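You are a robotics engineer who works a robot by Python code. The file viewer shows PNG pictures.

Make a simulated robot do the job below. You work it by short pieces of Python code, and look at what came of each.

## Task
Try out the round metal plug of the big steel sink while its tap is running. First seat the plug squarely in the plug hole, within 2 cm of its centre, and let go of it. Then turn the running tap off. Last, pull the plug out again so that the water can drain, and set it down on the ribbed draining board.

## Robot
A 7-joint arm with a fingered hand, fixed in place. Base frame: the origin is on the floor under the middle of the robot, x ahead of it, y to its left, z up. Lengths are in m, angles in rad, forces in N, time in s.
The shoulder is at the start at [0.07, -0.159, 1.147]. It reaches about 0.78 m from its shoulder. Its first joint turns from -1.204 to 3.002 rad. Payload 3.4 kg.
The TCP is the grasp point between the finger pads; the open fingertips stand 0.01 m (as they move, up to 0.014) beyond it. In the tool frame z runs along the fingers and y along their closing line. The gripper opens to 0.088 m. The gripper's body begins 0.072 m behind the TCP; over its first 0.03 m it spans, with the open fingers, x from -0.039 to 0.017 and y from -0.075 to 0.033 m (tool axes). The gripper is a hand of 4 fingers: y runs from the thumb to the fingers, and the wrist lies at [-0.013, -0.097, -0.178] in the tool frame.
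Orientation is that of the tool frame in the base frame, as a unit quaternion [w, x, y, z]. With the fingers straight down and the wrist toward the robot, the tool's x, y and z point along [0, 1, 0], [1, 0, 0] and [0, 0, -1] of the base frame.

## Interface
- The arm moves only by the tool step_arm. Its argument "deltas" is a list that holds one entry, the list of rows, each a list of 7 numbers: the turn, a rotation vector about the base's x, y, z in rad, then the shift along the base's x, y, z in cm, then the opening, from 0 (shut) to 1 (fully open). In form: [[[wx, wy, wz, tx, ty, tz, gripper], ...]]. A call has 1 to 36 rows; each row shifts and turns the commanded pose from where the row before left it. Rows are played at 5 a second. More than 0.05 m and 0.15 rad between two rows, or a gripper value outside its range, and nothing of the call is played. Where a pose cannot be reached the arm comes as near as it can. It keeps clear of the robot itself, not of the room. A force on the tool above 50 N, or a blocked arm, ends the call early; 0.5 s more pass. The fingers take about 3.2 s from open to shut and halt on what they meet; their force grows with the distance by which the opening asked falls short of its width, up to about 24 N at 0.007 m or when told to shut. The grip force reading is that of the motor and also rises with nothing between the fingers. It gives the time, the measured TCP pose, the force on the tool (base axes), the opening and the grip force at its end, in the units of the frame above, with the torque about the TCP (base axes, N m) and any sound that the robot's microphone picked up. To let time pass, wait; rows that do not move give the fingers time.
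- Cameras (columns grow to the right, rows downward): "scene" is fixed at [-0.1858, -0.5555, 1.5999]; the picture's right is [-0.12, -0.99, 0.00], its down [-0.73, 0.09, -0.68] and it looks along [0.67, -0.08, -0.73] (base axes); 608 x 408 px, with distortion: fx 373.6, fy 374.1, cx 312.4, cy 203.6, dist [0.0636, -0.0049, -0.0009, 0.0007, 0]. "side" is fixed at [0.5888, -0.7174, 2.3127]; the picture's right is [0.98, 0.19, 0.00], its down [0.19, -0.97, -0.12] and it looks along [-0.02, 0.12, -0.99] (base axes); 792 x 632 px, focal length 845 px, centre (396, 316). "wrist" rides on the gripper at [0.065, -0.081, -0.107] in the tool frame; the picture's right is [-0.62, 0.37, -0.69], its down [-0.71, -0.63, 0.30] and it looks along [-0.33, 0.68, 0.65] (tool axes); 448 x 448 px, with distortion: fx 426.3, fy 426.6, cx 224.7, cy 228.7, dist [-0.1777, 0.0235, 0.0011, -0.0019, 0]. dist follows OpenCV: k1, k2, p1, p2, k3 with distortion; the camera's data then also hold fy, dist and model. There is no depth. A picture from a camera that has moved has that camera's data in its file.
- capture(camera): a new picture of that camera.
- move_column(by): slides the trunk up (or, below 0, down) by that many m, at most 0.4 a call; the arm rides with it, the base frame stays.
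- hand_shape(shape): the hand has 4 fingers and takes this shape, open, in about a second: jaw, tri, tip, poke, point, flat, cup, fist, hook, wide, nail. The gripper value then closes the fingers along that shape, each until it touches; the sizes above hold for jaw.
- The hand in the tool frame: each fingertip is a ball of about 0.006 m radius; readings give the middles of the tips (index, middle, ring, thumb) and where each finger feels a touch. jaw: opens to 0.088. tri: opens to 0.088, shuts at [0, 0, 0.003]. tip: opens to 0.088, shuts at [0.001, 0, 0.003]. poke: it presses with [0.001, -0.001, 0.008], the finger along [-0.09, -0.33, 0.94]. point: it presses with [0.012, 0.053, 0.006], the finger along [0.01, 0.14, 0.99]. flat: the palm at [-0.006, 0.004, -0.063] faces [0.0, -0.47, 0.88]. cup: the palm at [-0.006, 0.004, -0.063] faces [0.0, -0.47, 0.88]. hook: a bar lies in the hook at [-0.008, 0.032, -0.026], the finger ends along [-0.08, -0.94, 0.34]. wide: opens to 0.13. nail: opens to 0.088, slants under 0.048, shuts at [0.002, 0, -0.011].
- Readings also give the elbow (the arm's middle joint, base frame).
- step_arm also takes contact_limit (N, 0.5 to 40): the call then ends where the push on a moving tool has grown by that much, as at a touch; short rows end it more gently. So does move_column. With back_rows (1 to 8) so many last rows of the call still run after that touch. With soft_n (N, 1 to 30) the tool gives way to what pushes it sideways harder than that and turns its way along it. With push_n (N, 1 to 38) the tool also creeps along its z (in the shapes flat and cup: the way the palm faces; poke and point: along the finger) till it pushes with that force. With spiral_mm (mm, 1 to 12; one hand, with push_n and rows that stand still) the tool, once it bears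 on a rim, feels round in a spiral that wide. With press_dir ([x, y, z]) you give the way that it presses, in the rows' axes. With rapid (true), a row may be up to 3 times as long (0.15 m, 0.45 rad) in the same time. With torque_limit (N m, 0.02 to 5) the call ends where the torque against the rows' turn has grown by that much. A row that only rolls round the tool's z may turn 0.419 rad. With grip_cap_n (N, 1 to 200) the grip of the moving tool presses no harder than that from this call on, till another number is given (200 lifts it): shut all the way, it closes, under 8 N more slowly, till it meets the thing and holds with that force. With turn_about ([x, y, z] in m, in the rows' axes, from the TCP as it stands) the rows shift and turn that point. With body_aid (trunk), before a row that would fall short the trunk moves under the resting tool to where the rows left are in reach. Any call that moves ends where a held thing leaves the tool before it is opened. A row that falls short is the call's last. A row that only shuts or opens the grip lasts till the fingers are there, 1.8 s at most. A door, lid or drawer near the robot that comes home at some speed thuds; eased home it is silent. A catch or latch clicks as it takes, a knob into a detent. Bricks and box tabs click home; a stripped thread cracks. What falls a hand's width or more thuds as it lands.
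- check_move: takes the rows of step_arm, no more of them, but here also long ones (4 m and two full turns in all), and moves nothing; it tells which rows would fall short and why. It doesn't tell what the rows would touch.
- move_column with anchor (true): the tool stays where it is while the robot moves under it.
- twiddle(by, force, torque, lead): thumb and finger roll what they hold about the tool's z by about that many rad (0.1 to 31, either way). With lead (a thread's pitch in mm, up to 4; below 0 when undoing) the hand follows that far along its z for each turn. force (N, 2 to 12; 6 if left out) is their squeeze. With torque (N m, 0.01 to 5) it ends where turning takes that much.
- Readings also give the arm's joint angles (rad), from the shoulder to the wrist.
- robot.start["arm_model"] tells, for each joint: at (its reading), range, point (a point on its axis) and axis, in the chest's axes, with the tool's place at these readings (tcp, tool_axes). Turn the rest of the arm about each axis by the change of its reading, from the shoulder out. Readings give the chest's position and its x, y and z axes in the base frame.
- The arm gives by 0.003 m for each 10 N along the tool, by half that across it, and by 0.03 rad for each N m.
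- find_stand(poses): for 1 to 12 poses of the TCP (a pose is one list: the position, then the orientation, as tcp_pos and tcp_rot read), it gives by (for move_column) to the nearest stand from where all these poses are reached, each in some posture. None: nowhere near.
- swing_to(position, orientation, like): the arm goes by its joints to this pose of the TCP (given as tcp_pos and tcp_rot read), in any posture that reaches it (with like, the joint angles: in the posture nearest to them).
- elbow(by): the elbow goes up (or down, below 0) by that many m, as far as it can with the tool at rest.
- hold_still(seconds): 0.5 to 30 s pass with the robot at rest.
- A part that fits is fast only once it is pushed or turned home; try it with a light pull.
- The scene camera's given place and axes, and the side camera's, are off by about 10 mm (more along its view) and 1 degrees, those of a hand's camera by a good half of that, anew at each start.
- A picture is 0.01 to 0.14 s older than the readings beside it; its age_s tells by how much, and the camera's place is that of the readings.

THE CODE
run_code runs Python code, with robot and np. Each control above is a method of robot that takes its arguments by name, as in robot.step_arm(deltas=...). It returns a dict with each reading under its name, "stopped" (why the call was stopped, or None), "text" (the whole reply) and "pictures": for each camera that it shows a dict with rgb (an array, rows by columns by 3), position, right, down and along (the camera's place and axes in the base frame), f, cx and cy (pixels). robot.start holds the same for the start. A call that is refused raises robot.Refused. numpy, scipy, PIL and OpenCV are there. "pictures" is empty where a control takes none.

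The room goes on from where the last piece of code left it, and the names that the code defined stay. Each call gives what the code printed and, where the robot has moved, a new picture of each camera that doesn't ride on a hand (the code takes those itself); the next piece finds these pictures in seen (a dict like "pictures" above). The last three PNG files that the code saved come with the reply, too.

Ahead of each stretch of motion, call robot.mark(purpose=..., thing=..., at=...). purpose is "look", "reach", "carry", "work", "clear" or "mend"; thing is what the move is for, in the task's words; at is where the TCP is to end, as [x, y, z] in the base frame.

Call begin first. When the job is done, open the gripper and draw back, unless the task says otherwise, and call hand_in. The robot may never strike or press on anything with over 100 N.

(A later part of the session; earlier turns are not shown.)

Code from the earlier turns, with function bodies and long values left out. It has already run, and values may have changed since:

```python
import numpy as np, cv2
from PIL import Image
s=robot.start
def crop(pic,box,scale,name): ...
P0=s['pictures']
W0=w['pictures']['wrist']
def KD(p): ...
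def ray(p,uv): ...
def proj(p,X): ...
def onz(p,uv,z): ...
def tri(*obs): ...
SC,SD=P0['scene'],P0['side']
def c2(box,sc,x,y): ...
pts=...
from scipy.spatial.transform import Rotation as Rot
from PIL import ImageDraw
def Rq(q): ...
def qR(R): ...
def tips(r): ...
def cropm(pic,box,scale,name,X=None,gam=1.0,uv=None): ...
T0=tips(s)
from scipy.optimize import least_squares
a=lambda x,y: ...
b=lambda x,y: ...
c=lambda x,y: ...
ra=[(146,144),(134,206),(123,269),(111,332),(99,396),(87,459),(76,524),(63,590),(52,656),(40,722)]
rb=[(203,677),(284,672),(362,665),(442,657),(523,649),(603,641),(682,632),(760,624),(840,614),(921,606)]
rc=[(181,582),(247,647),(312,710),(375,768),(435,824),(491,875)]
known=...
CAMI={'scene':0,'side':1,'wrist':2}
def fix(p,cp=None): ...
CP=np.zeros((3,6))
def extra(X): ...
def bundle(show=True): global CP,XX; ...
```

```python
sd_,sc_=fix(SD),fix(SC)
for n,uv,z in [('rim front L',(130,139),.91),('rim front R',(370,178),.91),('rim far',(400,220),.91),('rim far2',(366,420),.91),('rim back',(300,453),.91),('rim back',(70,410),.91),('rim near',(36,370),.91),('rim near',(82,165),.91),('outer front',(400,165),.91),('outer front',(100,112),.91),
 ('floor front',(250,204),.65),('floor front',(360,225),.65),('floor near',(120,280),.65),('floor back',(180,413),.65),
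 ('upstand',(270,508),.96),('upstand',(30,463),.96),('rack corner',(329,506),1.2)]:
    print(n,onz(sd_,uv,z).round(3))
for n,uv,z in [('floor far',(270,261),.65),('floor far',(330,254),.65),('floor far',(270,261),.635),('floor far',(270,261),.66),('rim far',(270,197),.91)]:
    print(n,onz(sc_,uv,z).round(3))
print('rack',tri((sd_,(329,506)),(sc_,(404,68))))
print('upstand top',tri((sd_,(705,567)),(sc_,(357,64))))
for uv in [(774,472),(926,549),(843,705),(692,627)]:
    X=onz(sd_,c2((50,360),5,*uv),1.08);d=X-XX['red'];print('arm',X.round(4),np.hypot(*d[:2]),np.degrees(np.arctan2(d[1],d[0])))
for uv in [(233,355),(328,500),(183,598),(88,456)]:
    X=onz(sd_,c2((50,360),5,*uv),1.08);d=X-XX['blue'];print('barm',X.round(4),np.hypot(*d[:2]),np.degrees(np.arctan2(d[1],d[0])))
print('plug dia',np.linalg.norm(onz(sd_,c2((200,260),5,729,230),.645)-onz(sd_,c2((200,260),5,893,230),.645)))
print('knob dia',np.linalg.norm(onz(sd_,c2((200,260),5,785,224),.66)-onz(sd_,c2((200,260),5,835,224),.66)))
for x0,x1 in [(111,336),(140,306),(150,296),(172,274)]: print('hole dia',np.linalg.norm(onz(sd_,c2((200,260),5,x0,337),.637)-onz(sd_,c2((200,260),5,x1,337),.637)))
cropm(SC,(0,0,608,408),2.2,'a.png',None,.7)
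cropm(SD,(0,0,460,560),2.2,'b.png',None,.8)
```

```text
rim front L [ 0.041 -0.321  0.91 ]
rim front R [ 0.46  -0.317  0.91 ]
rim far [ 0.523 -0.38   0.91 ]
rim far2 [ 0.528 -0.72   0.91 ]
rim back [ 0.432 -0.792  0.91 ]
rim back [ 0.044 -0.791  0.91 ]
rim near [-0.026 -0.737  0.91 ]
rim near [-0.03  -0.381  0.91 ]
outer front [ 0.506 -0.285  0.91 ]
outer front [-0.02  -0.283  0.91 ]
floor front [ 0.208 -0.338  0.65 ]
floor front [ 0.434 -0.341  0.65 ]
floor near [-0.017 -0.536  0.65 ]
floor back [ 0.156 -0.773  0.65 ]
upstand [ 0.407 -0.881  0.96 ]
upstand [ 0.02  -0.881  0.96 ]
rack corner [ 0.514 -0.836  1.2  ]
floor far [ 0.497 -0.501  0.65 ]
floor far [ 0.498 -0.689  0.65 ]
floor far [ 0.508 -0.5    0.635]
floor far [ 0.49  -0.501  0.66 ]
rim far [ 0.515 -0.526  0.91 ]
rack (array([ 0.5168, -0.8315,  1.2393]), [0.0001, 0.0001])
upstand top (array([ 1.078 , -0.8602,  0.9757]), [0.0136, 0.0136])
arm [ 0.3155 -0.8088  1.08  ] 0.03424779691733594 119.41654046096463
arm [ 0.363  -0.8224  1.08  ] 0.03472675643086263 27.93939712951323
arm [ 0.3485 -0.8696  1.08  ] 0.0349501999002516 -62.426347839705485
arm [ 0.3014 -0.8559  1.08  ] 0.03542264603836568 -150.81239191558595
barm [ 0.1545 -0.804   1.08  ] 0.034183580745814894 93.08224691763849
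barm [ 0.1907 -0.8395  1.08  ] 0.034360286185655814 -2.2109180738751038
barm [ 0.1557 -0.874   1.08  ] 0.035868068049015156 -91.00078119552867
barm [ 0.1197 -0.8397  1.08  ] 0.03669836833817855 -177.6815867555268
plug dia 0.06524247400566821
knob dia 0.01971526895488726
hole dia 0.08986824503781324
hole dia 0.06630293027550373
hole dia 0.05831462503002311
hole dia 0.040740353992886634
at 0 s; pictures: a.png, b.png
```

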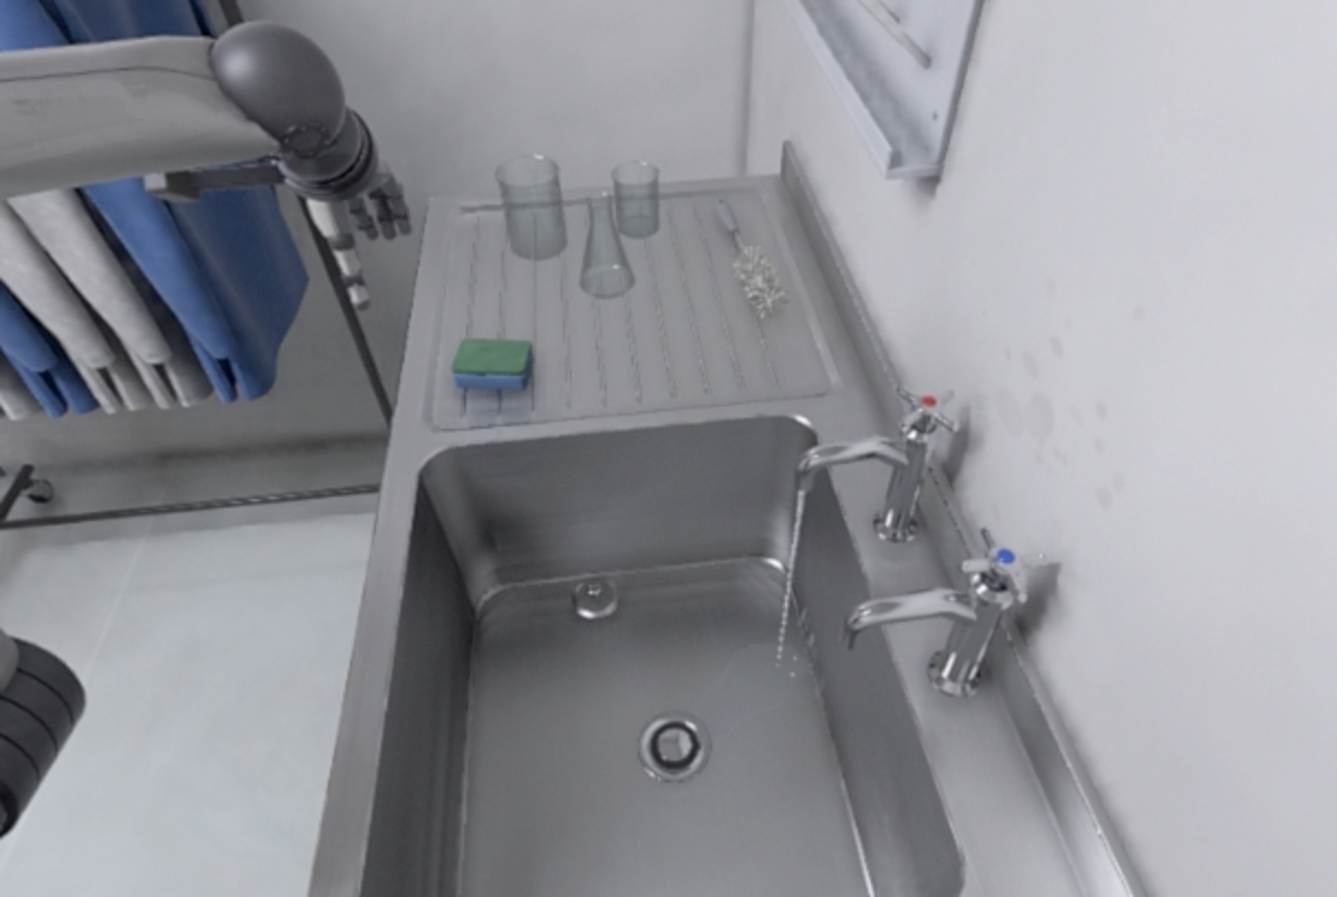

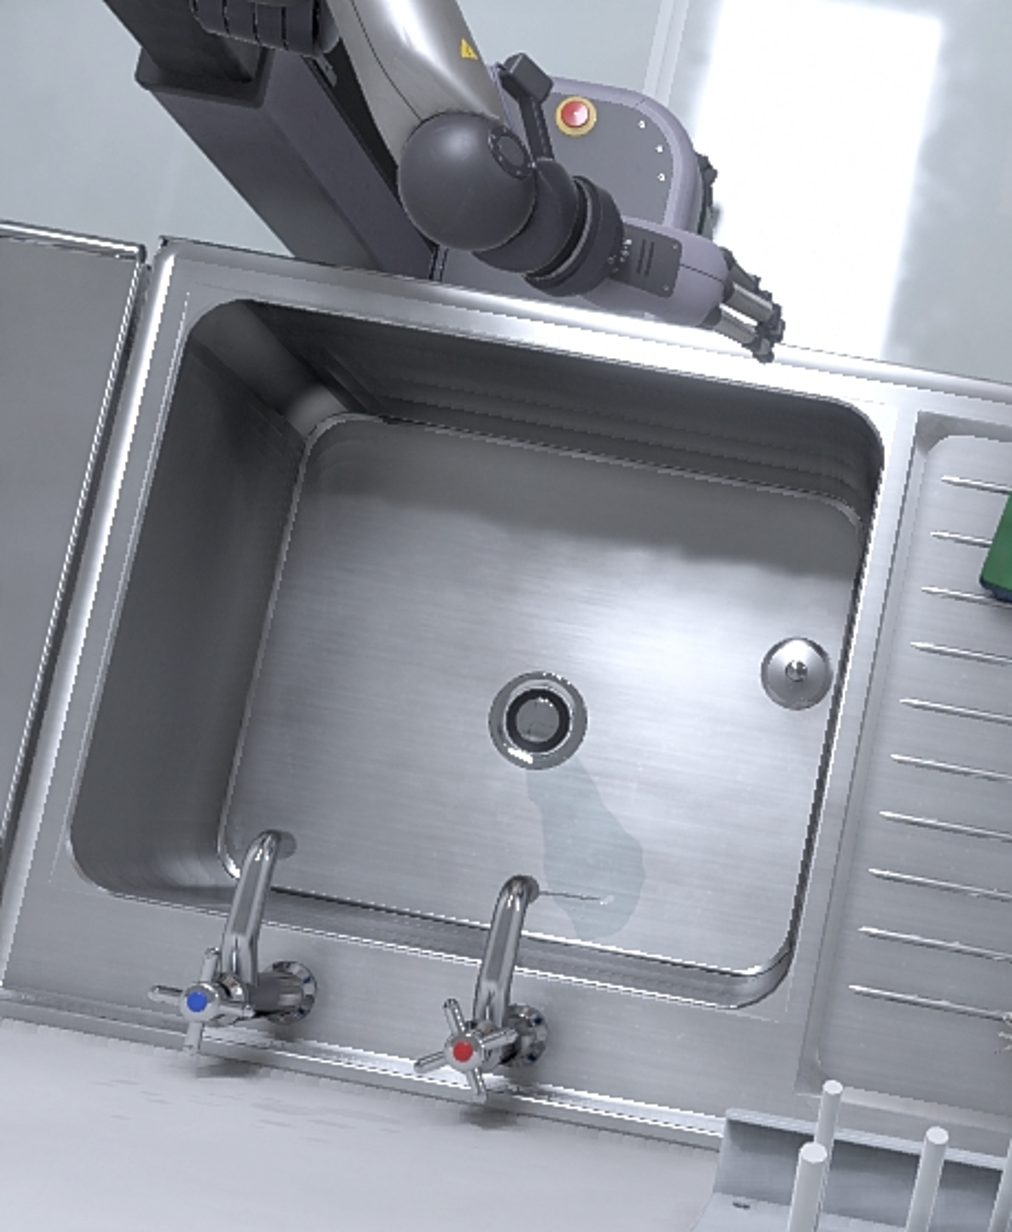

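```python
AM=s['arm_model']
def fk(q,chest=np.array(s['chest position'])):
    R=np.eye(3);t=np.zeros(3);P=[]
    for i in range(7):
        p=np.array(AM['point'][i]);ax=np.array(AM['axis'][i])
        P.append(R@p+t+chest)
        Ri=Rot.from_rotvec(ax/np.linalg.norm(ax)*(q[i]-AM['at'][i])).as_matrix()
        t=t+R@(p-Ri@p);R=R@Ri
    return R@np.array(AM['tcp'])+t+chest,R@np.array(AM['tool_axes']).T,np.array(P)
q0=np.array(s['joint angles'])
for e in [0.035,.1,.2,.3,.4,.6,.8]:
    q=q0.copy();q[3]=e;P=fk(q)[2];print(e,np.linalg.norm(P[5]-P[1]))
RD=Rot.from_matrix(np.array([[0,1,0],[1,0,0],[0,0,-1]]).T)
def ori(yaw,pitch=0,lean=0):
    # pitch>0: fingers point outward along heading ; lean>0: fingers point toward tool +x
    return Rot.from_euler('z',yaw,degrees=True)*RD*Rot.from_euler('x',-pitch,degrees=True)*Rot.from_euler('y',lean,degrees=True)
print(ori(0,30).as_matrix()[:,2],ori(0,0,10).as_matrix()[:,2])
cmd={'p':np.array(s['tcp_pos']),'R':Rq(s['tcp_rot']),'g':1.0}
def rowsto(wps,st=None):
    st=st or cmd;p,R=st['p'],st['R'];rows=[]
    for P,Q,g in wps:
        rows.append([*map(float,(Q*R.inv()).as_rotvec()),*map(float,(np.array(P)-p)*100),float(g)]);p,R=np.array(P),Q
    return rows
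for yaw,lean in [(-30,0),(-45,0),(-45,8),(-55,8)]:
    R=ori(yaw,0,lean);R2=ori(-70,0,lean)
    print(yaw,lean,'wrist',(np.array([.467,-.5,.66])+R.apply([-.013,-.097,-.178])).round(3),'cam',(np.array([.467,-.5,.66])+R.apply([.065,-.081,-.107])).round(3))
    r=robot.check_move(deltas=[rowsto([([.43,-.5,.95],R,.5),([.467,-.5,.66],R,.5),([.44,-.51,.7],R,.5),([.243,-.5835,.7],R2,.5),([.243,-.5835,.65],R2,.5)])]);print(r['text'])
```

```text
0.035 0.572909904461675
0.1 0.5741406731227904
0.2 0.5748504083954049
0.3 0.5741239976200191
0.4 0.5719632590362387
0.6 0.5633640094350129
0.8 0.5491387100349616
[ 0.5        0.        -0.8660254] [ 0.          0.17364818 -0.98480775]
-30 0 wrist [ 0.376 -0.463  0.838] cam [ 0.429 -0.403  0.767]
every row is in reach
fingertips at the last pose, as now bent (base frame): [[0.265, -0.625, 0.647], [0.252, -0.631, 0.646], [0.239, -0.635, 0.649], [0.226, -0.534, 0.648]]
-45 0 wrist [ 0.389 -0.441  0.838] cam [ 0.456 -0.397  0.767]
every row is in reach
fingertips at the last pose, as now bent (base frame): [[0.265, -0.625, 0.647], [0.252, -0.631, 0.646], [0.239, -0.635, 0.649], [0.226, -0.534, 0.648]]
-45 8 wrist [ 0.372 -0.458  0.834] cam [ 0.445 -0.408  0.775]
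every row is in reach
fingertips at the last pose, as now bent (base frame): [[0.265, -0.625, 0.648], [0.253, -0.631, 0.645], [0.239, -0.635, 0.646], [0.227, -0.534, 0.648]]
-55 8 wrist [ 0.381 -0.442  0.834] cam [ 0.461 -0.405  0.775]
every row is in reach
fingertips at the last pose, as now bent (base frame): [[0.265, -0.625, 0.648], [0.253, -0.631, 0.645], [0.239, -0.635, 0.646], [0.227, -0.534, 0.648]]
at 0 s; pictures: scene, side
```

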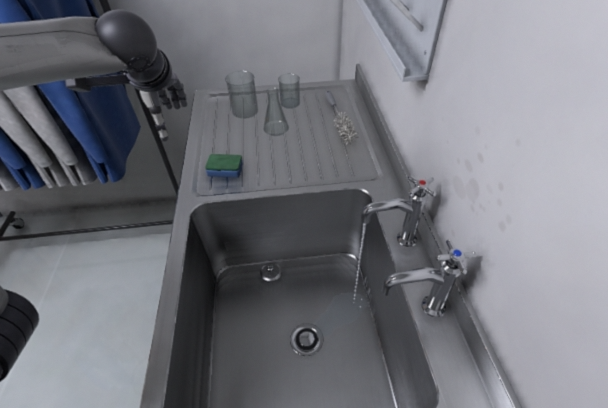

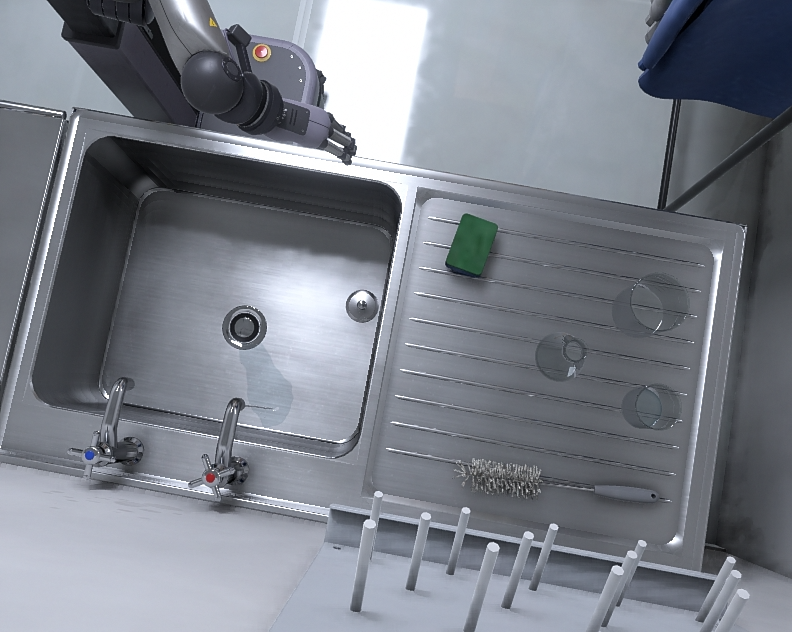

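```python
from scipy.spatial.transform import Slerp
from math import comb
def curve(ctrl,R1,g1,n,st=None,e0=True,e1=True,rfrac=(0,1),gfrac=(0,1)):
    st=st or cmd
    C=np.array([st['p']]+[np.array(c,float) for c in ctrl]);m=len(C)-1
    tt=np.linspace(0,1,400);B=sum(comb(m,i)*((1-tt)**(m-i)*tt**i)[:,None]*C[i] for i in range(m+1))
    L=np.r_[0,np.cumsum(np.linalg.norm(np.diff(B,axis=0),axis=1))]; L=L/L[-1] if L[-1]>1e-9 else tt
    v=np.ones(400)
    if e0: v*=np.clip(tt/.25+.1,0,1)
    if e1: v*=np.clip((1-tt)/.3+.08,0,1)
    S=np.cumsum(v);S=(S-S[0])/(S[-1]-S[0])
    sl=Slerp([0,1],Rot.concatenate([st['R'],R1]));out=[]
    for k in range(1,n+1):
        u=np.interp(k/n,tt,S);P=np.array([np.interp(u,L,B[:,j]) for j in range(3)])
        fr=lambda f:float(np.clip((u-f[0])/(f[1]-f[0]),0,1))
        out.append((P,sl(fr(rfrac)),st['g']+(g1-st['g'])*fr(gfrac)))
    return out
def play(wps,quiet=False,**kw):
    global last
    r=robot.step_arm(deltas=[rowsto(wps)],**kw);last=r
    if r['stopped']: cmd.update(p=np.array(r['tcp_pos']),R=Rq(r['tcp_rot']),g=wps[-1][2])
    else: cmd.update(p=np.array(wps[-1][0],float),R=wps[-1][1],g=wps[-1][2])
    if not quiet: print(r['text']);print('stopped',r['stopped'],'cmd',cmd['p'].round(4),'\n')
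    return r
def cap(c):
    p=robot.capture(camera=c)['pictures'][c];p['cam']=c;return p
RG=ori(-60,0,10)
robot.mark(purpose='reach',thing='round metal plug',at=[0.467,-0.5,0.66])
r=robot.hand_shape(shape='tri');print(r['fingertips'])
r=play(curve([[.42,-.47,1.12],[.43,-.495,.92]],RG,.5,13,e1=False))
W1=cap('wrist');r1=r
cropm(W1,(0,0,448,448),2,'a.png',None,.8,uv=proj(fix(W1),[XX['knob']]))
```

```text
[[0.007, 0.0482, 0.0025], [-0.0071, 0.0498, 0.003], [-0.0218, -0.0063, -0.0442], [0.0005, -0.0498, 0.0009]]
time_s: 5.0
tcp_pos: [0.4308, -0.4923, 0.9201]
tcp_rot: [-0.022, 0.963, 0.257, 0.082]
force: [0.3, -0.6, -0.7]
ft_torque: [0.02, 0.01, -0.02]
grip_width: 0.0449
grasp_force: 0.0
shape: tri
fingertips: [[0.0067, 0.0277, 0.0036], [-0.0076, 0.0279, 0.0033], [-0.0211, -0.0059, -0.0457], [0.0001, -0.0288, 0.0028]]
joint angles: [2.253, 0.175, -0.829, 1.859, -1.054, 0.379, 1.733]
elbow: [0.2922, -0.2279, 1.3056]
joints allow a turn about the tool's z of: [2.618, -2.793]
trunk travel left (down, up): [-0.77, 0.07]
chest position: [0.0015, -0.0017, 1.1467]
chest axes: [[1.0, 0.0, -0.0005], [0.0, 1.0, 0.0015], [0.0005, -0.0015, 1.0]]
stopped None cmd [ 0.43  -0.495  0.92 ]
at 5 s; pictures: scene, side, a.png
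```

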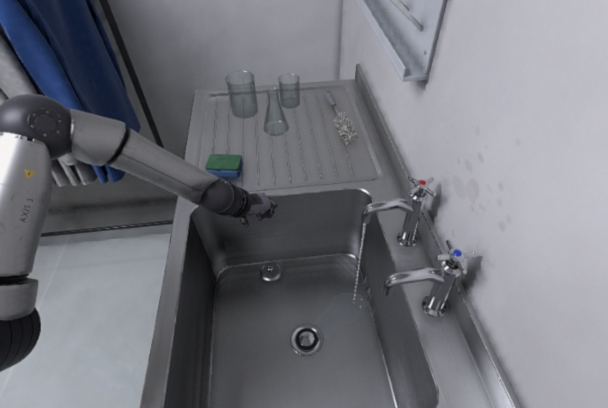

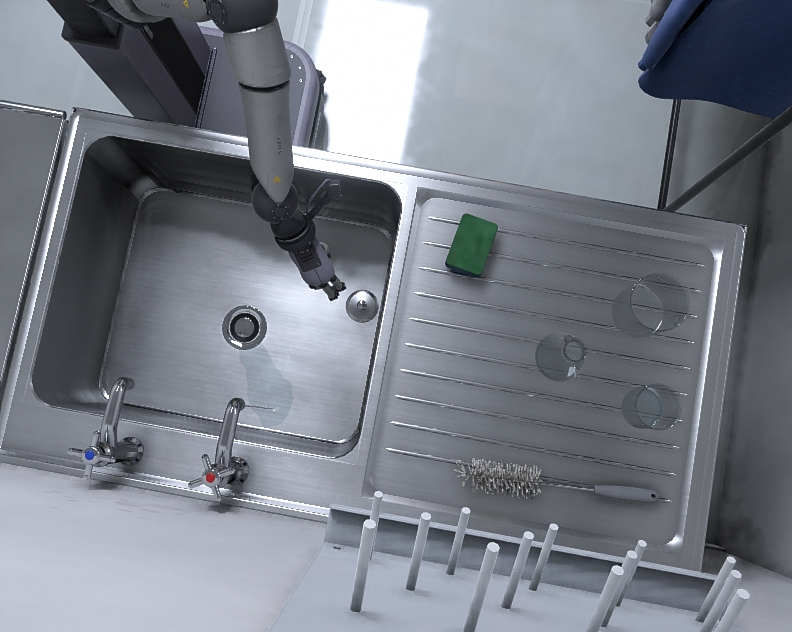

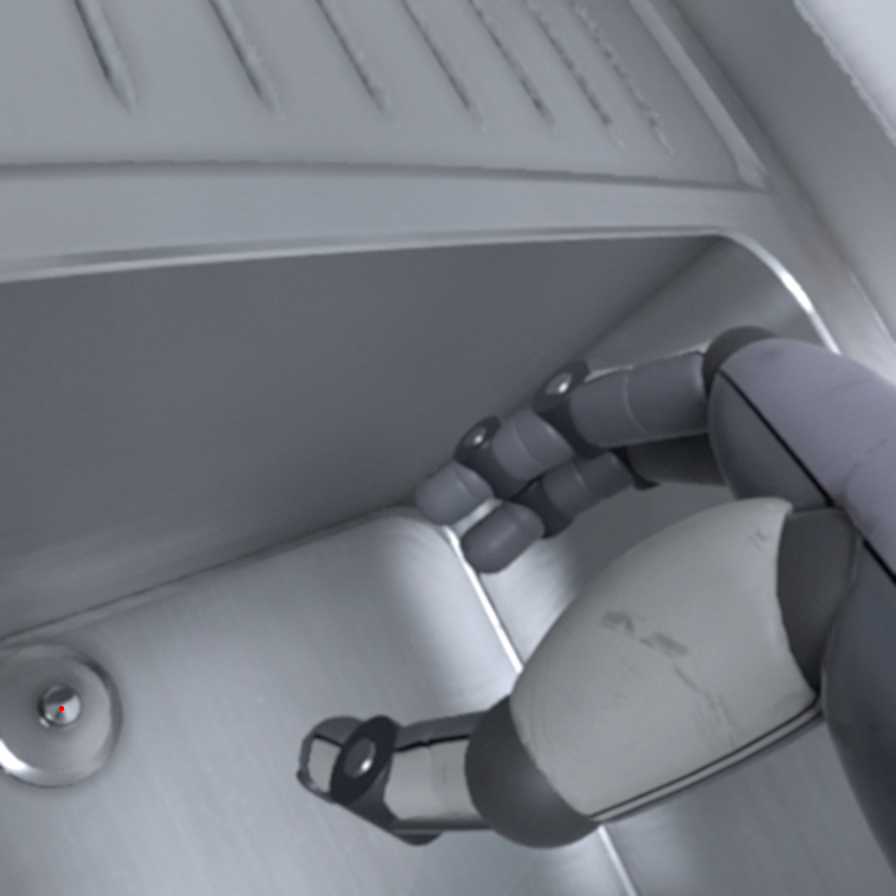

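```python
print('cam extreme',onz(sd_,(341,186),1.04),W1['position'])
r=play(curve([[.44,-.5,.80],[.459,-.501,.712]],RG,.42,8,e0=False))
W2=cap('wrist');r2=r
cropm(W2,(0,0,448,448),2,'a.png',None,.8,uv=proj(fix(W2),np.vstack([XX['knob'],tips(r)])))
cropm(W2,(0,230,250,448),4,'b.png',None,.8)
cropm(W1,(0,310,90,400),8,'c.png',None,.8)
```

```text
cam extreme [ 0.43040546 -0.37413573  1.04      ] [ 0.4293 -0.399   1.0365]
time_s: 7.2
tcp_pos: [0.4602, -0.4975, 0.7117]
tcp_rot: [-0.022, 0.963, 0.257, 0.082]
force: [-0.4, -0.1, 0.3]
ft_torque: [-0.02, 0.0, 0.0]
grip_width: 0.0367
grasp_force: 0.0
shape: tri
fingertips: [[0.0065, 0.025, 0.0027], [-0.0068, 0.0235, 0.0031], [-0.0211, -0.0059, -0.0457], [-0.0006, -0.0255, 0.0024]]
joint angles: [1.508, 0.258, -0.648, 1.321, -0.522, 0.419, 1.616]
elbow: [0.3323, -0.243, 1.1073]
joints allow a turn about the tool's z of: [1.396, -1.571]
trunk travel left (down, up): [-0.77, 0.07]
chest position: [0.0017, -0.0019, 1.1474]
chest axes: [[1.0, 0.0, -0.0007], [0.0, 1.0, 0.0015], [0.0007, -0.0015, 1.0]]
stopped None cmd [ 0.459 -0.501  0.712]
at 7 s; pictures: scene, side, a.png, b.png, c.png
```

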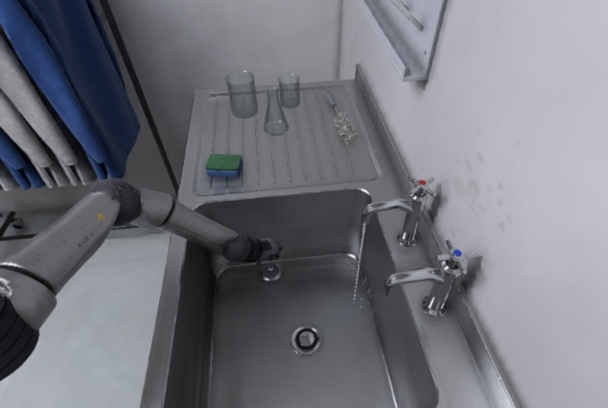

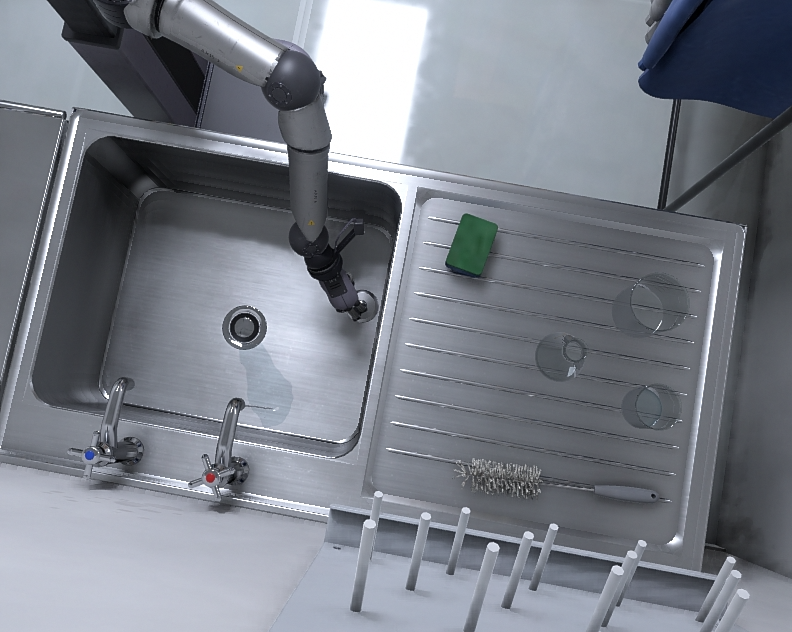

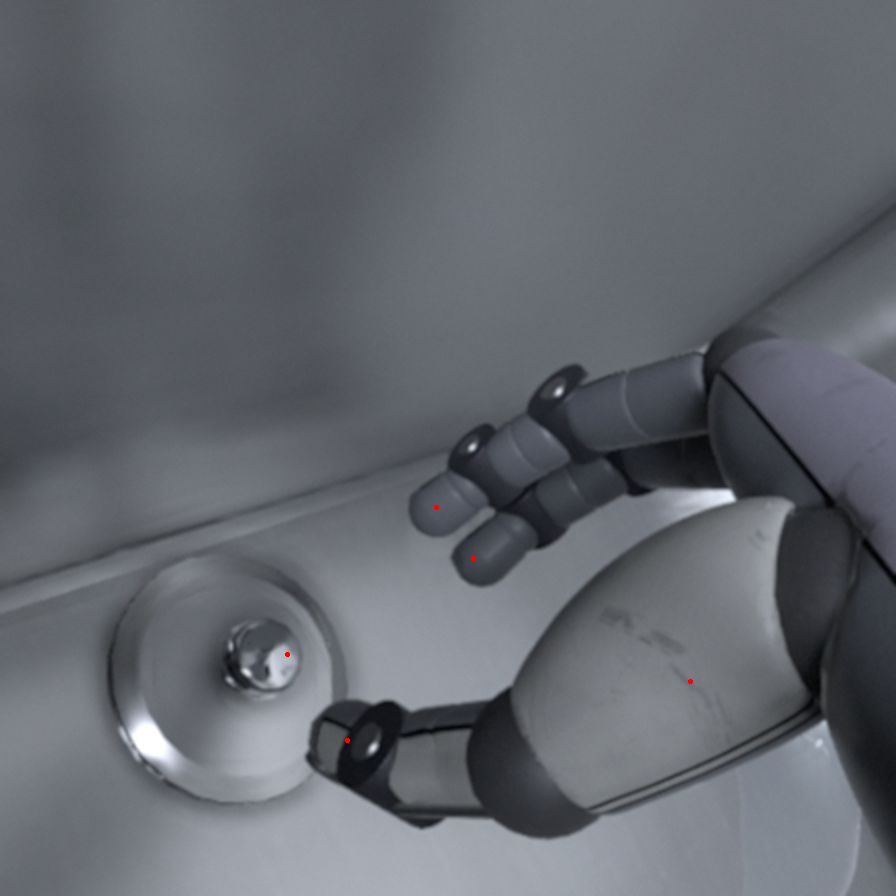

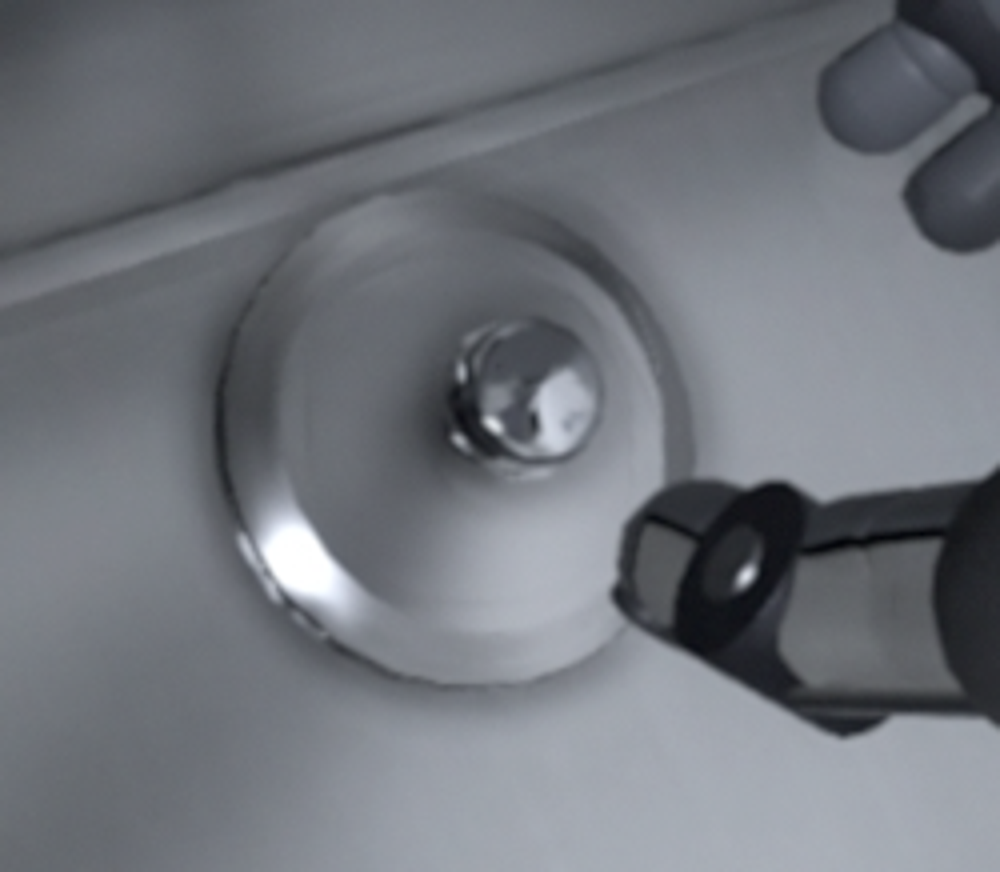

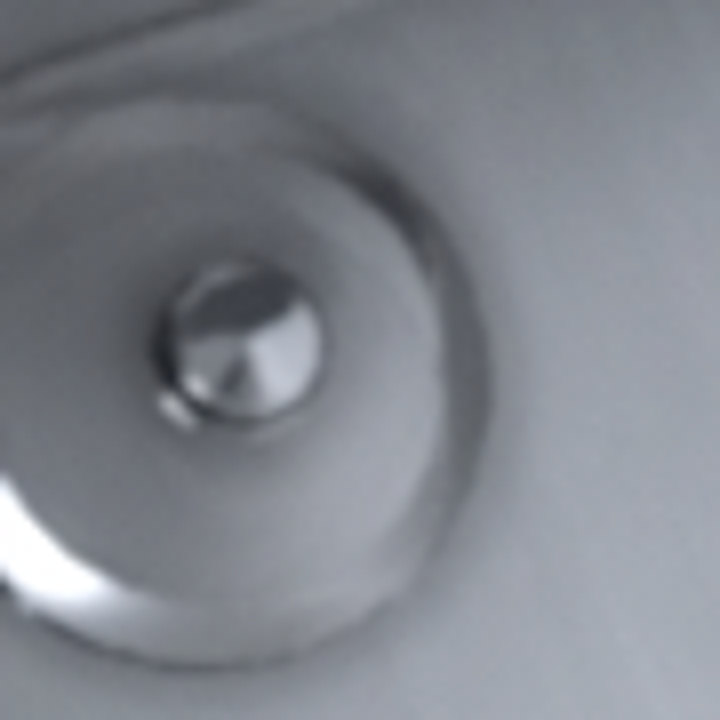

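```python
print(proj(fix(W1),[XX['rib%d'%i] for i in range(3,10)])*2)
for i,uv in zip(range(3,10),[(134,112),(279,118),(390,118),(486,130),(556,132),(623,148),(672,153)]):
    if i in (5,7,9): pts['rib%d'%i].append((W1,c2((0,0),2,*uv)))
pts['knob']+=[(W1,c2((0,310),8,246,340)),(W2,c2((0,230),4,535,390))]
pts['plug']+=[(W1,c2((0,310),8,212,381)),(W2,c2((0,230),4,462,431))]
T2=tips(r2)
known+=[(T2[0],W2,c2((0,0),2,437,508)),(T2[1],W2,c2((0,0),2,480,559))]
bundle(['knob','plug','hole','red','rib4'])
w2=fix(W2)
def circfit(p,uvs,z):
    Q=np.array([onz(p,uv,z)[:2] for uv in uvs]);A=np.c_[2*Q,np.ones(len(Q))];x=np.linalg.lstsq(A,(Q**2).sum(1),rcond=None)[0]
    rr=np.sqrt(x[2]+x[0]**2+x[1]**2);return x[:2].round(4),round(rr,4),np.std(np.linalg.norm(Q-x[:2],axis=1)).round(5)
rim=[c2((0,230),4,*u) for u in [(216,410),(238,535),(325,638),(470,686),(560,668),(697,450),(660,320),(560,215),(400,188),(262,285)]]
rim1=[c2((0,310),8,*u) for u in [(492,380),(440,545),(340,640),(210,668),(60,635),(440,225),(330,130),(180,95)]]
kn=[c2((0,230),4,*u) for u in [(467,385),(535,316),(603,395),(540,464),(488,335),(585,445)]]
for z in [.635,.64,.645,.65,.655,.66]: print(z,circfit(w2,rim,z),circfit(fix(W1),rim1,z),circfit(w2,kn,z))
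```

```text
[[136.29845507  93.53777846]
 [286.93116372 102.04712646]
 [403.61399159 111.57963759]
 [495.6682301  120.02758794]
 [571.81453543 129.64794024]
 [632.14405409 135.80300769]
 [682.54495004 142.9238638 ]]
cost 22.171285972617916 200 99
[[ 0.0011 -0.005  -0.0201  0.0128  0.0027  0.0134]
 [ 0.0054  0.001  -0.0125 -0.0012 -0.0065  0.014 ]
 [ 0.0034  0.0003 -0.0063  0.0101 -0.0077  0.0018]]
red [ 0.3341 -0.848   1.0867] [0.0023 0.0027 0.0025]
hole [ 0.2426 -0.5893  0.6194] [0.0018 0.0022 0.0051]
knob [ 0.4703 -0.5042  0.6437] [0.0007 0.0016 0.003 ]
plug [ 0.4704 -0.5038  0.6214] [0.0007 0.0017 0.0034]
rib4 [ 0.5734 -0.5446  0.8953] [0.0014 0.0018 0.0018]
0.635 (array([ 0.4699, -0.4987]), np.float64(0.0319), np.float64(0.00035)) (array([ 0.4692, -0.5015]), np.float64(0.0329), np.float64(0.00022)) (array([ 0.4707, -0.509 ]), np.float64(0.0096), np.float64(0.00015))
0.64 (array([ 0.4695, -0.4963]), np.float64(0.0311), np.float64(0.00034)) (array([ 0.4687, -0.5002]), np.float64(0.0325), np.float64(0.00022)) (array([ 0.4704, -0.5064]), np.float64(0.0093), np.float64(0.00015))
0.645 (array([ 0.4692, -0.4939]), np.float64(0.0303), np.float64(0.00033)) (array([ 0.4682, -0.4989]), np.float64(0.0321), np.float64(0.00021)) (array([ 0.4701, -0.5037]), np.float64(0.0091), np.float64(0.00015))
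0.65 (array([ 0.4689, -0.4915]), np.float64(0.0295), np.float64(0.00032)) (array([ 0.4676, -0.4976]), np.float64(0.0317), np.float64(0.00021)) (array([ 0.4697, -0.501 ]), np.float64(0.0088), np.float64(0.00014))
0.655 (array([ 0.4686, -0.4891]), np.float64(0.0287), np.float64(0.00031)) (array([ 0.4671, -0.4964]), np.float64(0.0313), np.float64(0.00021)) (array([ 0.4694, -0.4984]), np.float64(0.0086), np.float64(0.00014))
0.66 (array([ 0.4682, -0.4867]), np.float64(0.0279), np.float64(0.0003)) (array([ 0.4666, -0.4951]), np.float64(0.0309), np.float64(0.00021)) (array([ 0.469 , -0.4957]), np.float64(0.0084), np.float64(0.00013))
at 7 s; pictures: none, as the robot has not moved
```

```python
RNG=np.array(AM['range'])
def jac(q,ch):
    p,R,P=fk(q,ch);J=np.zeros((6,7));Je=np.zeros((3,7))
    for i in range(7):
        d=q.copy();d[i]+=1e-5;p2,R2,P2=fk(d,ch)
        J[:3,i]=(p2-p)/1e-5;J[3:,i]=Rot.from_matrix(R2@R.T).as_rotvec()/1e-5;Je[:,i]=(P2[3]-P[3])/1e-5
    return p,R,P,J,Je
def ik(q,P,R,ch,ez=None,it=6):
    q=np.array(q,float)
    for _ in range(it):
        p,Rm,PP,J,Je=jac(q,ch);e=np.r_[P-p,(R*Rot.from_matrix(Rm).inv()).as_rotvec()]
        if ez is not None: J=np.vstack([J,Je[2]]);e=np.r_[e,np.clip(ez-PP[3][2],-.005,.005)]
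        q=np.clip(q+J.T@np.linalg.solve(J@J.T+1e-5*np.eye(len(e)),e),RNG[:,0],RNG[:,1])
    return q
def clr(q,ch):
    P=fk(q,ch)[2];L=np.vstack([np.linspace(P[3],P[4],8),np.linspace(P[4],P[5],20)])
    dy=np.maximum(np.maximum(-.322-L[:,1],L[:,1]+.283),0);dz=np.maximum(L[:,2]-.902,0)
    return np.hypot(dy,dz).min().round(3)
def sim(q,wps,ch):
    out=[]
    for P,R,g in wps: q=ik(q,np.array(P),R,ch);out.append(q)
    return out
ch=np.array(r2['chest position'])
st1=dict(p=np.array([.43,-.495,.92]),R=RG,g=.5)
print(sim(r1['joint angles'],curve([[.44,-.5,.80],[.459,-.501,.712]],RG,.42,8,st=st1),ch)[-1].round(3),r2['joint angles'])
q2=np.array(r2['joint angles']);print(fk(q2,ch)[2].round(3),clr(q2,ch))
for up in [0,.03,.05,.06,.07]:
    q=ik(q2,cmd['p'],RG,ch,ez=1.107+up,it=40)
    qq=sim(q,curve([[.47,-.506,.638]],RG,.42,6),ch)[-1]
    print(up,q.round(2),fk(q,ch)[2][3].round(3),'->',qq.round(2),fk(qq,ch)[2][3].round(3),clr(qq,ch))
    st=dict(p=np.array([.47,-.506,.638]),R=RG,g=0)
    qs=sim(qq,curve([[.46,-.506,.72],[.243,-.589,.72],[.243,-.589,.63]],RG,0,14,st=st),ch);print('   carry',min(clr(x,ch) for x in qs),qs[-1].round(2),fk(qs[-1],ch)[2][3].round(3))
```

```text
[ 1.505  0.273 -0.646  1.313 -0.534  0.426  1.62 ] [1.508, 0.258, -0.648, 1.321, -0.522, 0.419, 1.616]
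[[ 0.072 -0.093  1.148]
 [ 0.072 -0.159  1.148]
 [ 0.152 -0.181  1.143]
 [ 0.336 -0.247  1.109]
 [ 0.368 -0.309  1.04 ]
 [ 0.376 -0.434  0.886]
 [ 0.399 -0.459  0.842]] 0.077
0 [ 1.5   0.27 -0.65  1.31 -0.54  0.43  1.63] [ 0.334 -0.251  1.107] -> [ 1.21  0.36 -0.53  0.89 -0.53  0.28  1.69] [ 0.303 -0.271  1.034] 0.042
   carry 0.046 [ 0.99  0.62 -0.54  1.15 -0.41  0.85  1.49] [ 0.241 -0.334  1.008]
0.03 [ 1.63  0.49 -0.38  1.31 -0.3   0.33  1.03] [ 0.315 -0.3    1.137] -> [ 1.28  0.51 -0.22  0.89 -0.28  0.21  1.08] [ 0.294 -0.302  1.052] 0.065
   carry 0.068 [ 1.15  0.94 -0.15  1.15 -0.64  0.69  1.09] [ 0.208 -0.387  1.056]
0.05 [ 1.72  0.59 -0.29  1.33 -0.15  0.23  0.72] [ 0.301 -0.322  1.154] -> [ 1.29  0.58 -0.1   0.89 -0.12  0.2   0.78] [ 0.287 -0.314  1.056] 0.072
   carry 0.077 [ 1.16  1.1   0.09  1.15 -0.72  0.59  0.89] [ 0.179 -0.407  1.07 ]
0.06 [ 1.81  0.85  0.01  1.33  0.68  0.28 -0.5 ] [ 0.258 -0.37   1.163] -> [ 1.24  0.81  0.43  0.89  0.44  0.24 -0.3 ] [ 0.253 -0.354  1.058] 0.095
   carry 0.099 [ 1.04  1.26  0.46  1.15 -0.78  0.48  0.65] [ 0.142 -0.422  1.077]
0.07 [ 1.79  0.83 -0.06  1.34  0.53  0.13 -0.33] [ 0.26  -0.367  1.162] -> [ 1.25  0.79  0.37  0.89  0.4   0.23 -0.21] [ 0.257 -0.351  1.059] 0.093
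   carry 0.097 [ 1.05  1.26  0.44  1.15 -0.78  0.48  0.66] [ 0.143 -0.422  1.077]
at 7 s; pictures: none, as the robot has not moved
```

```python
robot.mark(purpose='reach',thing='round metal plug',at=[0.470,-0.504,0.639])
r=robot.elbow(by=0.03);print(r['tcp_pos'],r['tcp_rot'],r['elbow'],r['stopped'])
cmd['p']=np.array(r['tcp_pos'])
r=play(curve([[.468,-.503,.68],[.4695,-.504,.652]],RG,.40,5))
print('clear',clr(np.array(r['joint angles']),np.array(r['chest position'])))
W3=cap('wrist');r3=r
cropm(W3,(100,190,350,420),4,'a.png',None,.8,uv=proj(fix(W3),np.vstack([XX['knob'],XX['plug'],tips(r)])))
print(tips(r))
```

```text
[0.46, -0.4976, 0.7116] [-0.023, 0.963, 0.257, 0.082] [0.318, -0.2852, 1.1337] None
time_s: 9.9
tcp_pos: [0.4692, -0.5048, 0.6528]
tcp_rot: [-0.023, 0.963, 0.257, 0.082]
force: [0.2, -0.5, 0.1]
ft_torque: [0.03, 0.0, 0.01]
grip_width: 0.0348
grasp_force: 0.0
shape: tri
fingertips: [[0.007, 0.0247, 0.003], [-0.0068, 0.0235, 0.0031], [-0.0211, -0.0059, -0.0457], [-0.0006, -0.0255, 0.0024]]
joint angles: [1.354, 0.473, -0.314, 1.0, -0.307, 0.248, 1.155]
elbow: [0.3028, -0.292, 1.072]
joints allow a turn about the tool's z of: [0.873, -1.047]
trunk travel left (down, up): [-0.77, 0.07]
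chest position: [0.0017, -0.0021, 1.1472]
chest axes: [[1.0, 0.0, -0.0007], [0.0, 1.0, 0.0017], [0.0007, -0.0017, 1.0]]
stopped None cmd [ 0.4695 -0.504   0.652 ] 

clear 0.068
[[ 0.48793086 -0.52251792  0.6509779 ]
 [ 0.47555455 -0.52824312  0.64854089]
 [ 0.44155554 -0.51399061  0.69427079]
 [ 0.456328   -0.4827804   0.6503878 ]]
at 10 s; pictures: scene, side, a.png
```

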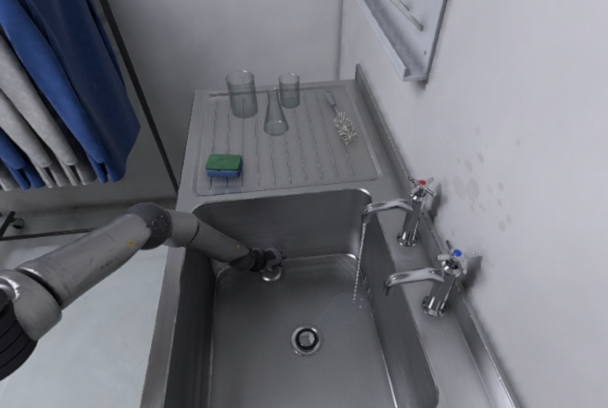

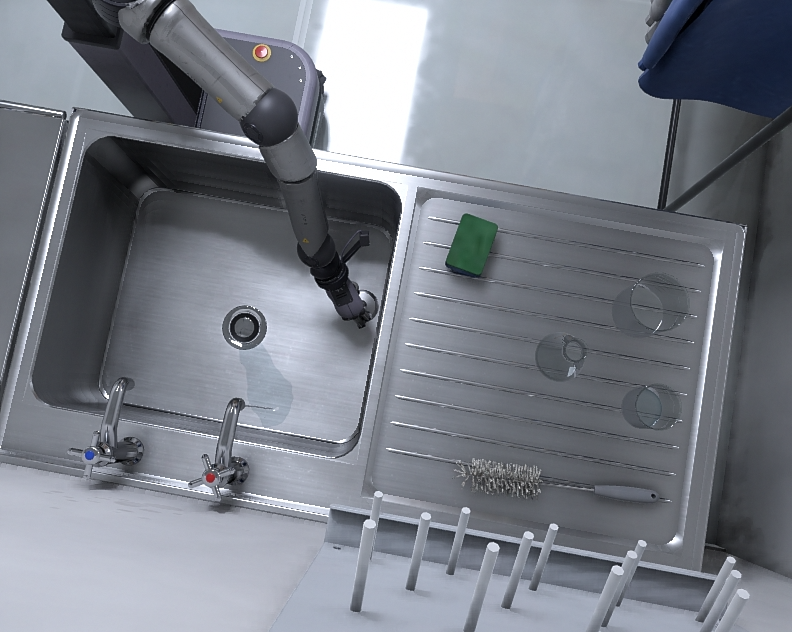

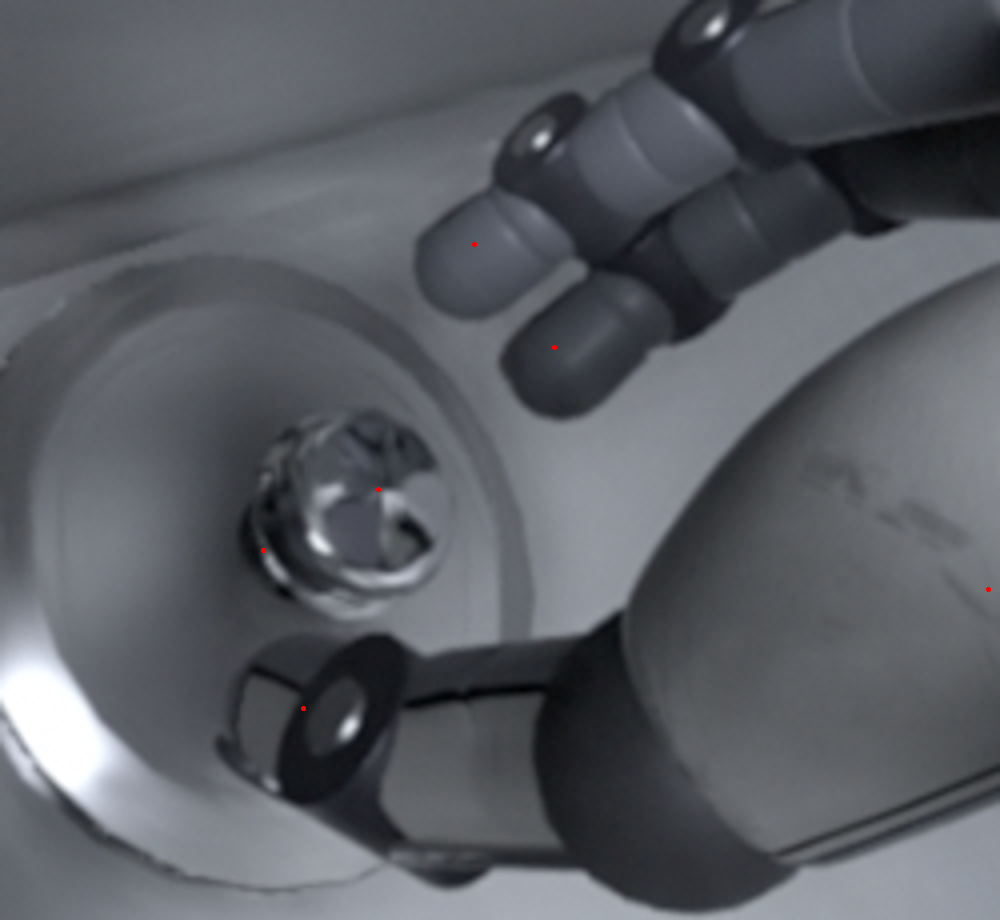

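```python
pts['knob']+=[(W3,c2((100,190),4,377,495))]
T3=tips(r3)
known+=[(T3[0],W3,c2((100,190),4,472,262)),(T3[1],W3,c2((100,190),4,558,364))]
bundle(['knob','plug','hole','red','rib4'])
w3=fix(W3);w2=fix(W2)
rim3=[c2((100,190),4,*u) for u in [(5,360),(60,302),(215,253),(360,295),(470,400),(533,590),(385,865),(280,890),(150,862),(50,790)]]
in3=[c2((100,190),4,*u) for u in [(32,520),(80,380),(220,303),(380,355),(470,480),(502,610),(130,752),(60,660)]]
in2=[c2((0,230),4,*u) for u in [(278,420),(310,530),(400,610),(500,635),(600,590),(665,450),(620,310),(470,233),(330,290)]]
kb3=[c2((100,190),4,*u) for u in [(240,530),(262,580),(345,618),(265,455),(310,417)]]
kt3=[c2((100,190),4,*u) for u in [(295,490),(320,555),(385,592),(440,560),(455,510),(430,440),(365,408),(315,432)]]
for z in np.arange(.618,.648,.003): print(round(z,3),'rim',*circfit(w3,rim3,z)[:2],*circfit(w2,rim,z)[:2],*circfit(fix(W1),rim1,z)[:2],'| in',*circfit(w3,in3,z)[:2],*circfit(w2,in2,z)[:2],'| kb',*circfit(w3,kb3,z)[:2],'kt',*circfit(w3,kt3,z)[:2],*circfit(w2,kn,z)[:2])
```

```text
cost 24.517214869823917 206 99
[[ 0.0004 -0.0049 -0.0204  0.0128  0.0039  0.0136]
 [ 0.0059  0.0009 -0.0129 -0.0017 -0.0067  0.0148]
 [ 0.0033 -0.0004 -0.0058  0.0087 -0.007   0.0017]]
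red [ 0.3342 -0.8484  1.0865] [0.0023 0.0026 0.0025]
hole [ 0.2427 -0.5897  0.6188] [0.0018 0.0021 0.005 ]
knob [ 0.4706 -0.5048  0.6429] [0.0005 0.0015 0.0021]
plug [ 0.4708 -0.5044  0.6209] [0.0007 0.0016 0.0031]
rib4 [ 0.5738 -0.5451  0.895 ] [0.0014 0.0018 0.0017]
0.618 rim [ 0.4705 -0.5068] 0.0346 [ 0.4713 -0.5072] 0.0346 [ 0.4711 -0.5062] 0.0343 | in [ 0.4702 -0.5083] 0.0281 [ 0.4707 -0.5087] 0.0279 | kb [ 0.471  -0.5157] 0.0112 kt [ 0.471  -0.5226] 0.0105 [ 0.4723 -0.5184] 0.0104
0.621 rim [ 0.4704 -0.5049] 0.034 [ 0.4711 -0.5058] 0.0342 [ 0.4708 -0.5055] 0.034 | in [ 0.4701 -0.5064] 0.0276 [ 0.4706 -0.5072] 0.0275 | kb [ 0.4709 -0.5137] 0.011 kt [ 0.4709 -0.5205] 0.0103 [ 0.4721 -0.5168] 0.0102
0.624 rim [ 0.4703 -0.503 ] 0.0333 [ 0.4709 -0.5043] 0.0337 [ 0.4705 -0.5047] 0.0338 | in [ 0.4701 -0.5045] 0.027 [ 0.4704 -0.5058] 0.0271 | kb [ 0.4708 -0.5117] 0.0108 kt [ 0.4708 -0.5183] 0.0101 [ 0.4719 -0.5152] 0.0101
0.627 rim [ 0.4702 -0.5012] 0.0327 [ 0.4708 -0.5029] 0.0332 [ 0.4702 -0.5039] 0.0335 | in [ 0.47   -0.5026] 0.0265 [ 0.4702 -0.5043] 0.0267 | kb [ 0.4707 -0.5096] 0.0105 kt [ 0.4707 -0.5161] 0.0099 [ 0.4717 -0.5136] 0.0099
0.63 rim [ 0.4702 -0.4993] 0.032 [ 0.4706 -0.5015] 0.0327 [ 0.4699 -0.5031] 0.0333 | in [ 0.4699 -0.5007] 0.026 [ 0.47   -0.5028] 0.0263 | kb [ 0.4706 -0.5076] 0.0103 kt [ 0.4706 -0.5139] 0.0097 [ 0.4715 -0.512 ] 0.0098
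0.633 rim [ 0.4701 -0.4974] 0.0313 [ 0.4704 -0.5   ] 0.0322 [ 0.4696 -0.5024] 0.033 | in [ 0.4698 -0.4988] 0.0254 [ 0.4698 -0.5014] 0.026 | kb [ 0.4705 -0.5056] 0.0101 kt [ 0.4705 -0.5118] 0.0095 [ 0.4713 -0.5104] 0.0097
0.636 rim [ 0.47   -0.4956] 0.0307 [ 0.4702 -0.4986] 0.0317 [ 0.4692 -0.5016] 0.0328 | in [ 0.4697 -0.4969] 0.0249 [ 0.4697 -0.4999] 0.0256 | kb [ 0.4704 -0.5035] 0.0099 kt [ 0.4704 -0.5096] 0.0093 [ 0.4711 -0.5088] 0.0095
0.639 rim [ 0.4699 -0.4937] 0.03 [ 0.47   -0.4971] 0.0313 [ 0.4689 -0.5008] 0.0326 | in [ 0.4696 -0.495 ] 0.0243 [ 0.4695 -0.4984] 0.0252 | kb [ 0.4703 -0.5015] 0.0097 kt [ 0.4703 -0.5074] 0.0091 [ 0.4709 -0.5072] 0.0094
0.642 rim [ 0.4698 -0.4918] 0.0293 [ 0.4698 -0.4957] 0.0308 [ 0.4686 -0.5001] 0.0323 | in [ 0.4696 -0.4931] 0.0238 [ 0.4693 -0.497 ] 0.0248 | kb [ 0.4702 -0.4994] 0.0095 kt [ 0.4702 -0.5053] 0.0089 [ 0.4707 -0.5056] 0.0092
0.645 rim [ 0.4697 -0.4899] 0.0287 [ 0.4696 -0.4942] 0.0303 [ 0.4683 -0.4993] 0.0321 | in [ 0.4695 -0.4912] 0.0233 [ 0.4691 -0.4955] 0.0244 | kb [ 0.4701 -0.4974] 0.0093 kt [ 0.4701 -0.5031] 0.0087 [ 0.4705 -0.504 ] 0.0091
0.648 rim [ 0.4696 -0.4881] 0.028 [ 0.4694 -0.4928] 0.0298 [ 0.468  -0.4985] 0.0318 | in [ 0.4694 -0.4894] 0.0227 [ 0.4689 -0.494 ] 0.024 | kb [ 0.47   -0.4954] 0.0091 kt [ 0.47   -0.5009] 0.0085 [ 0.4703 -0.5024] 0.0089
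at 10 s; pictures: none, as the robot has not moved
```

```python
r=play(curve([[.4705,-.5045,.6365]],RG,.36,4,e0=False),contact_limit=3)
if not r['stopped']:
    r=play([(cmd['p'],cmd['R'],0.0)]*3,grip_cap_n=12)
W4=cap('wrist');r4=r
cropm(W4,(100,190,350,420),4,'a.png',None,.8,uv=proj(fix(W4),np.vstack([XX['knob'],XX['plug'],tips(r)])))
print(tips(r))
```

```text
time_s: 11.4
tcp_pos: [0.4696, -0.5049, 0.6364]
tcp_rot: [-0.023, 0.963, 0.257, 0.082]
force: [0.1, -0.2, 0.3]
ft_torque: [0.01, 0.01, 0.02]
grip_width: 0.0325
grasp_force: 0.0
shape: tri
fingertips: [[0.0074, 0.0216, 0.0032], [-0.0071, 0.0215, 0.0027], [-0.0211, -0.0059, -0.0457], [0.0003, -0.0232, 0.002]]
joint angles: [1.274, 0.48, -0.279, 0.899, -0.302, 0.218, 1.164]
elbow: [0.2949, -0.297, 1.0498]
joints allow a turn about the tool's z of: [0.873, -0.873]
trunk travel left (down, up): [-0.77, 0.07]
chest position: [0.0016, -0.002, 1.1472]
chest axes: [[1.0, 0.0, -0.0006], [0.0, 1.0, 0.0016], [0.0006, -0.0016, 1.0]]
stopped None cmd [ 0.4705 -0.5045  0.6365] 

time_s: 13.3
tcp_pos: [0.4699, -0.5047, 0.6364]
tcp_rot: [-0.023, 0.963, 0.257, 0.082]
force: [0.2, -0.3, 0.1]
mean force: [0.01, 0.09, 0.18]
ft_torque: [-0.03, 0.0, -0.03]
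grip_width: 0.0116
grasp_force: 11.7
shape: tri
fingertips: [[0.0077, 0.0125, 0.0033], [-0.0067, 0.0103, 0.003], [-0.0207, -0.0059, -0.052], [0.0, -0.0112, 0.0021]]
touch: [[0.0053, 0.0104, -0.0004], [-0.0073, 0.0089, 0.0028], -, [0.0003, -0.009, 0.0]]
joint angles: [1.272, 0.478, -0.281, 0.899, -0.3, 0.216, 1.164]
elbow: [0.2936, -0.2929, 1.0518]
joints allow a turn about the tool's z of: [0.873, -0.873]
trunk travel left (down, up): [-0.77, 0.07]
chest position: [0.0016, -0.002, 1.1472]
chest axes: [[1.0, 0.0, -0.0006], [0.0, 1.0, 0.0016], [0.0006, -0.0016, 1.0]]
stopped None cmd [ 0.4705 -0.5045  0.6365] 

[[ 0.48319213 -0.5114718   0.63442721]
 [ 0.46974626 -0.51665915  0.63228477]
 [ 0.44167748 -0.5142385   0.68414732]
 [ 0.46462433 -0.49480893  0.63435451]]
at 13 s; pictures: scene, side, a.png
```

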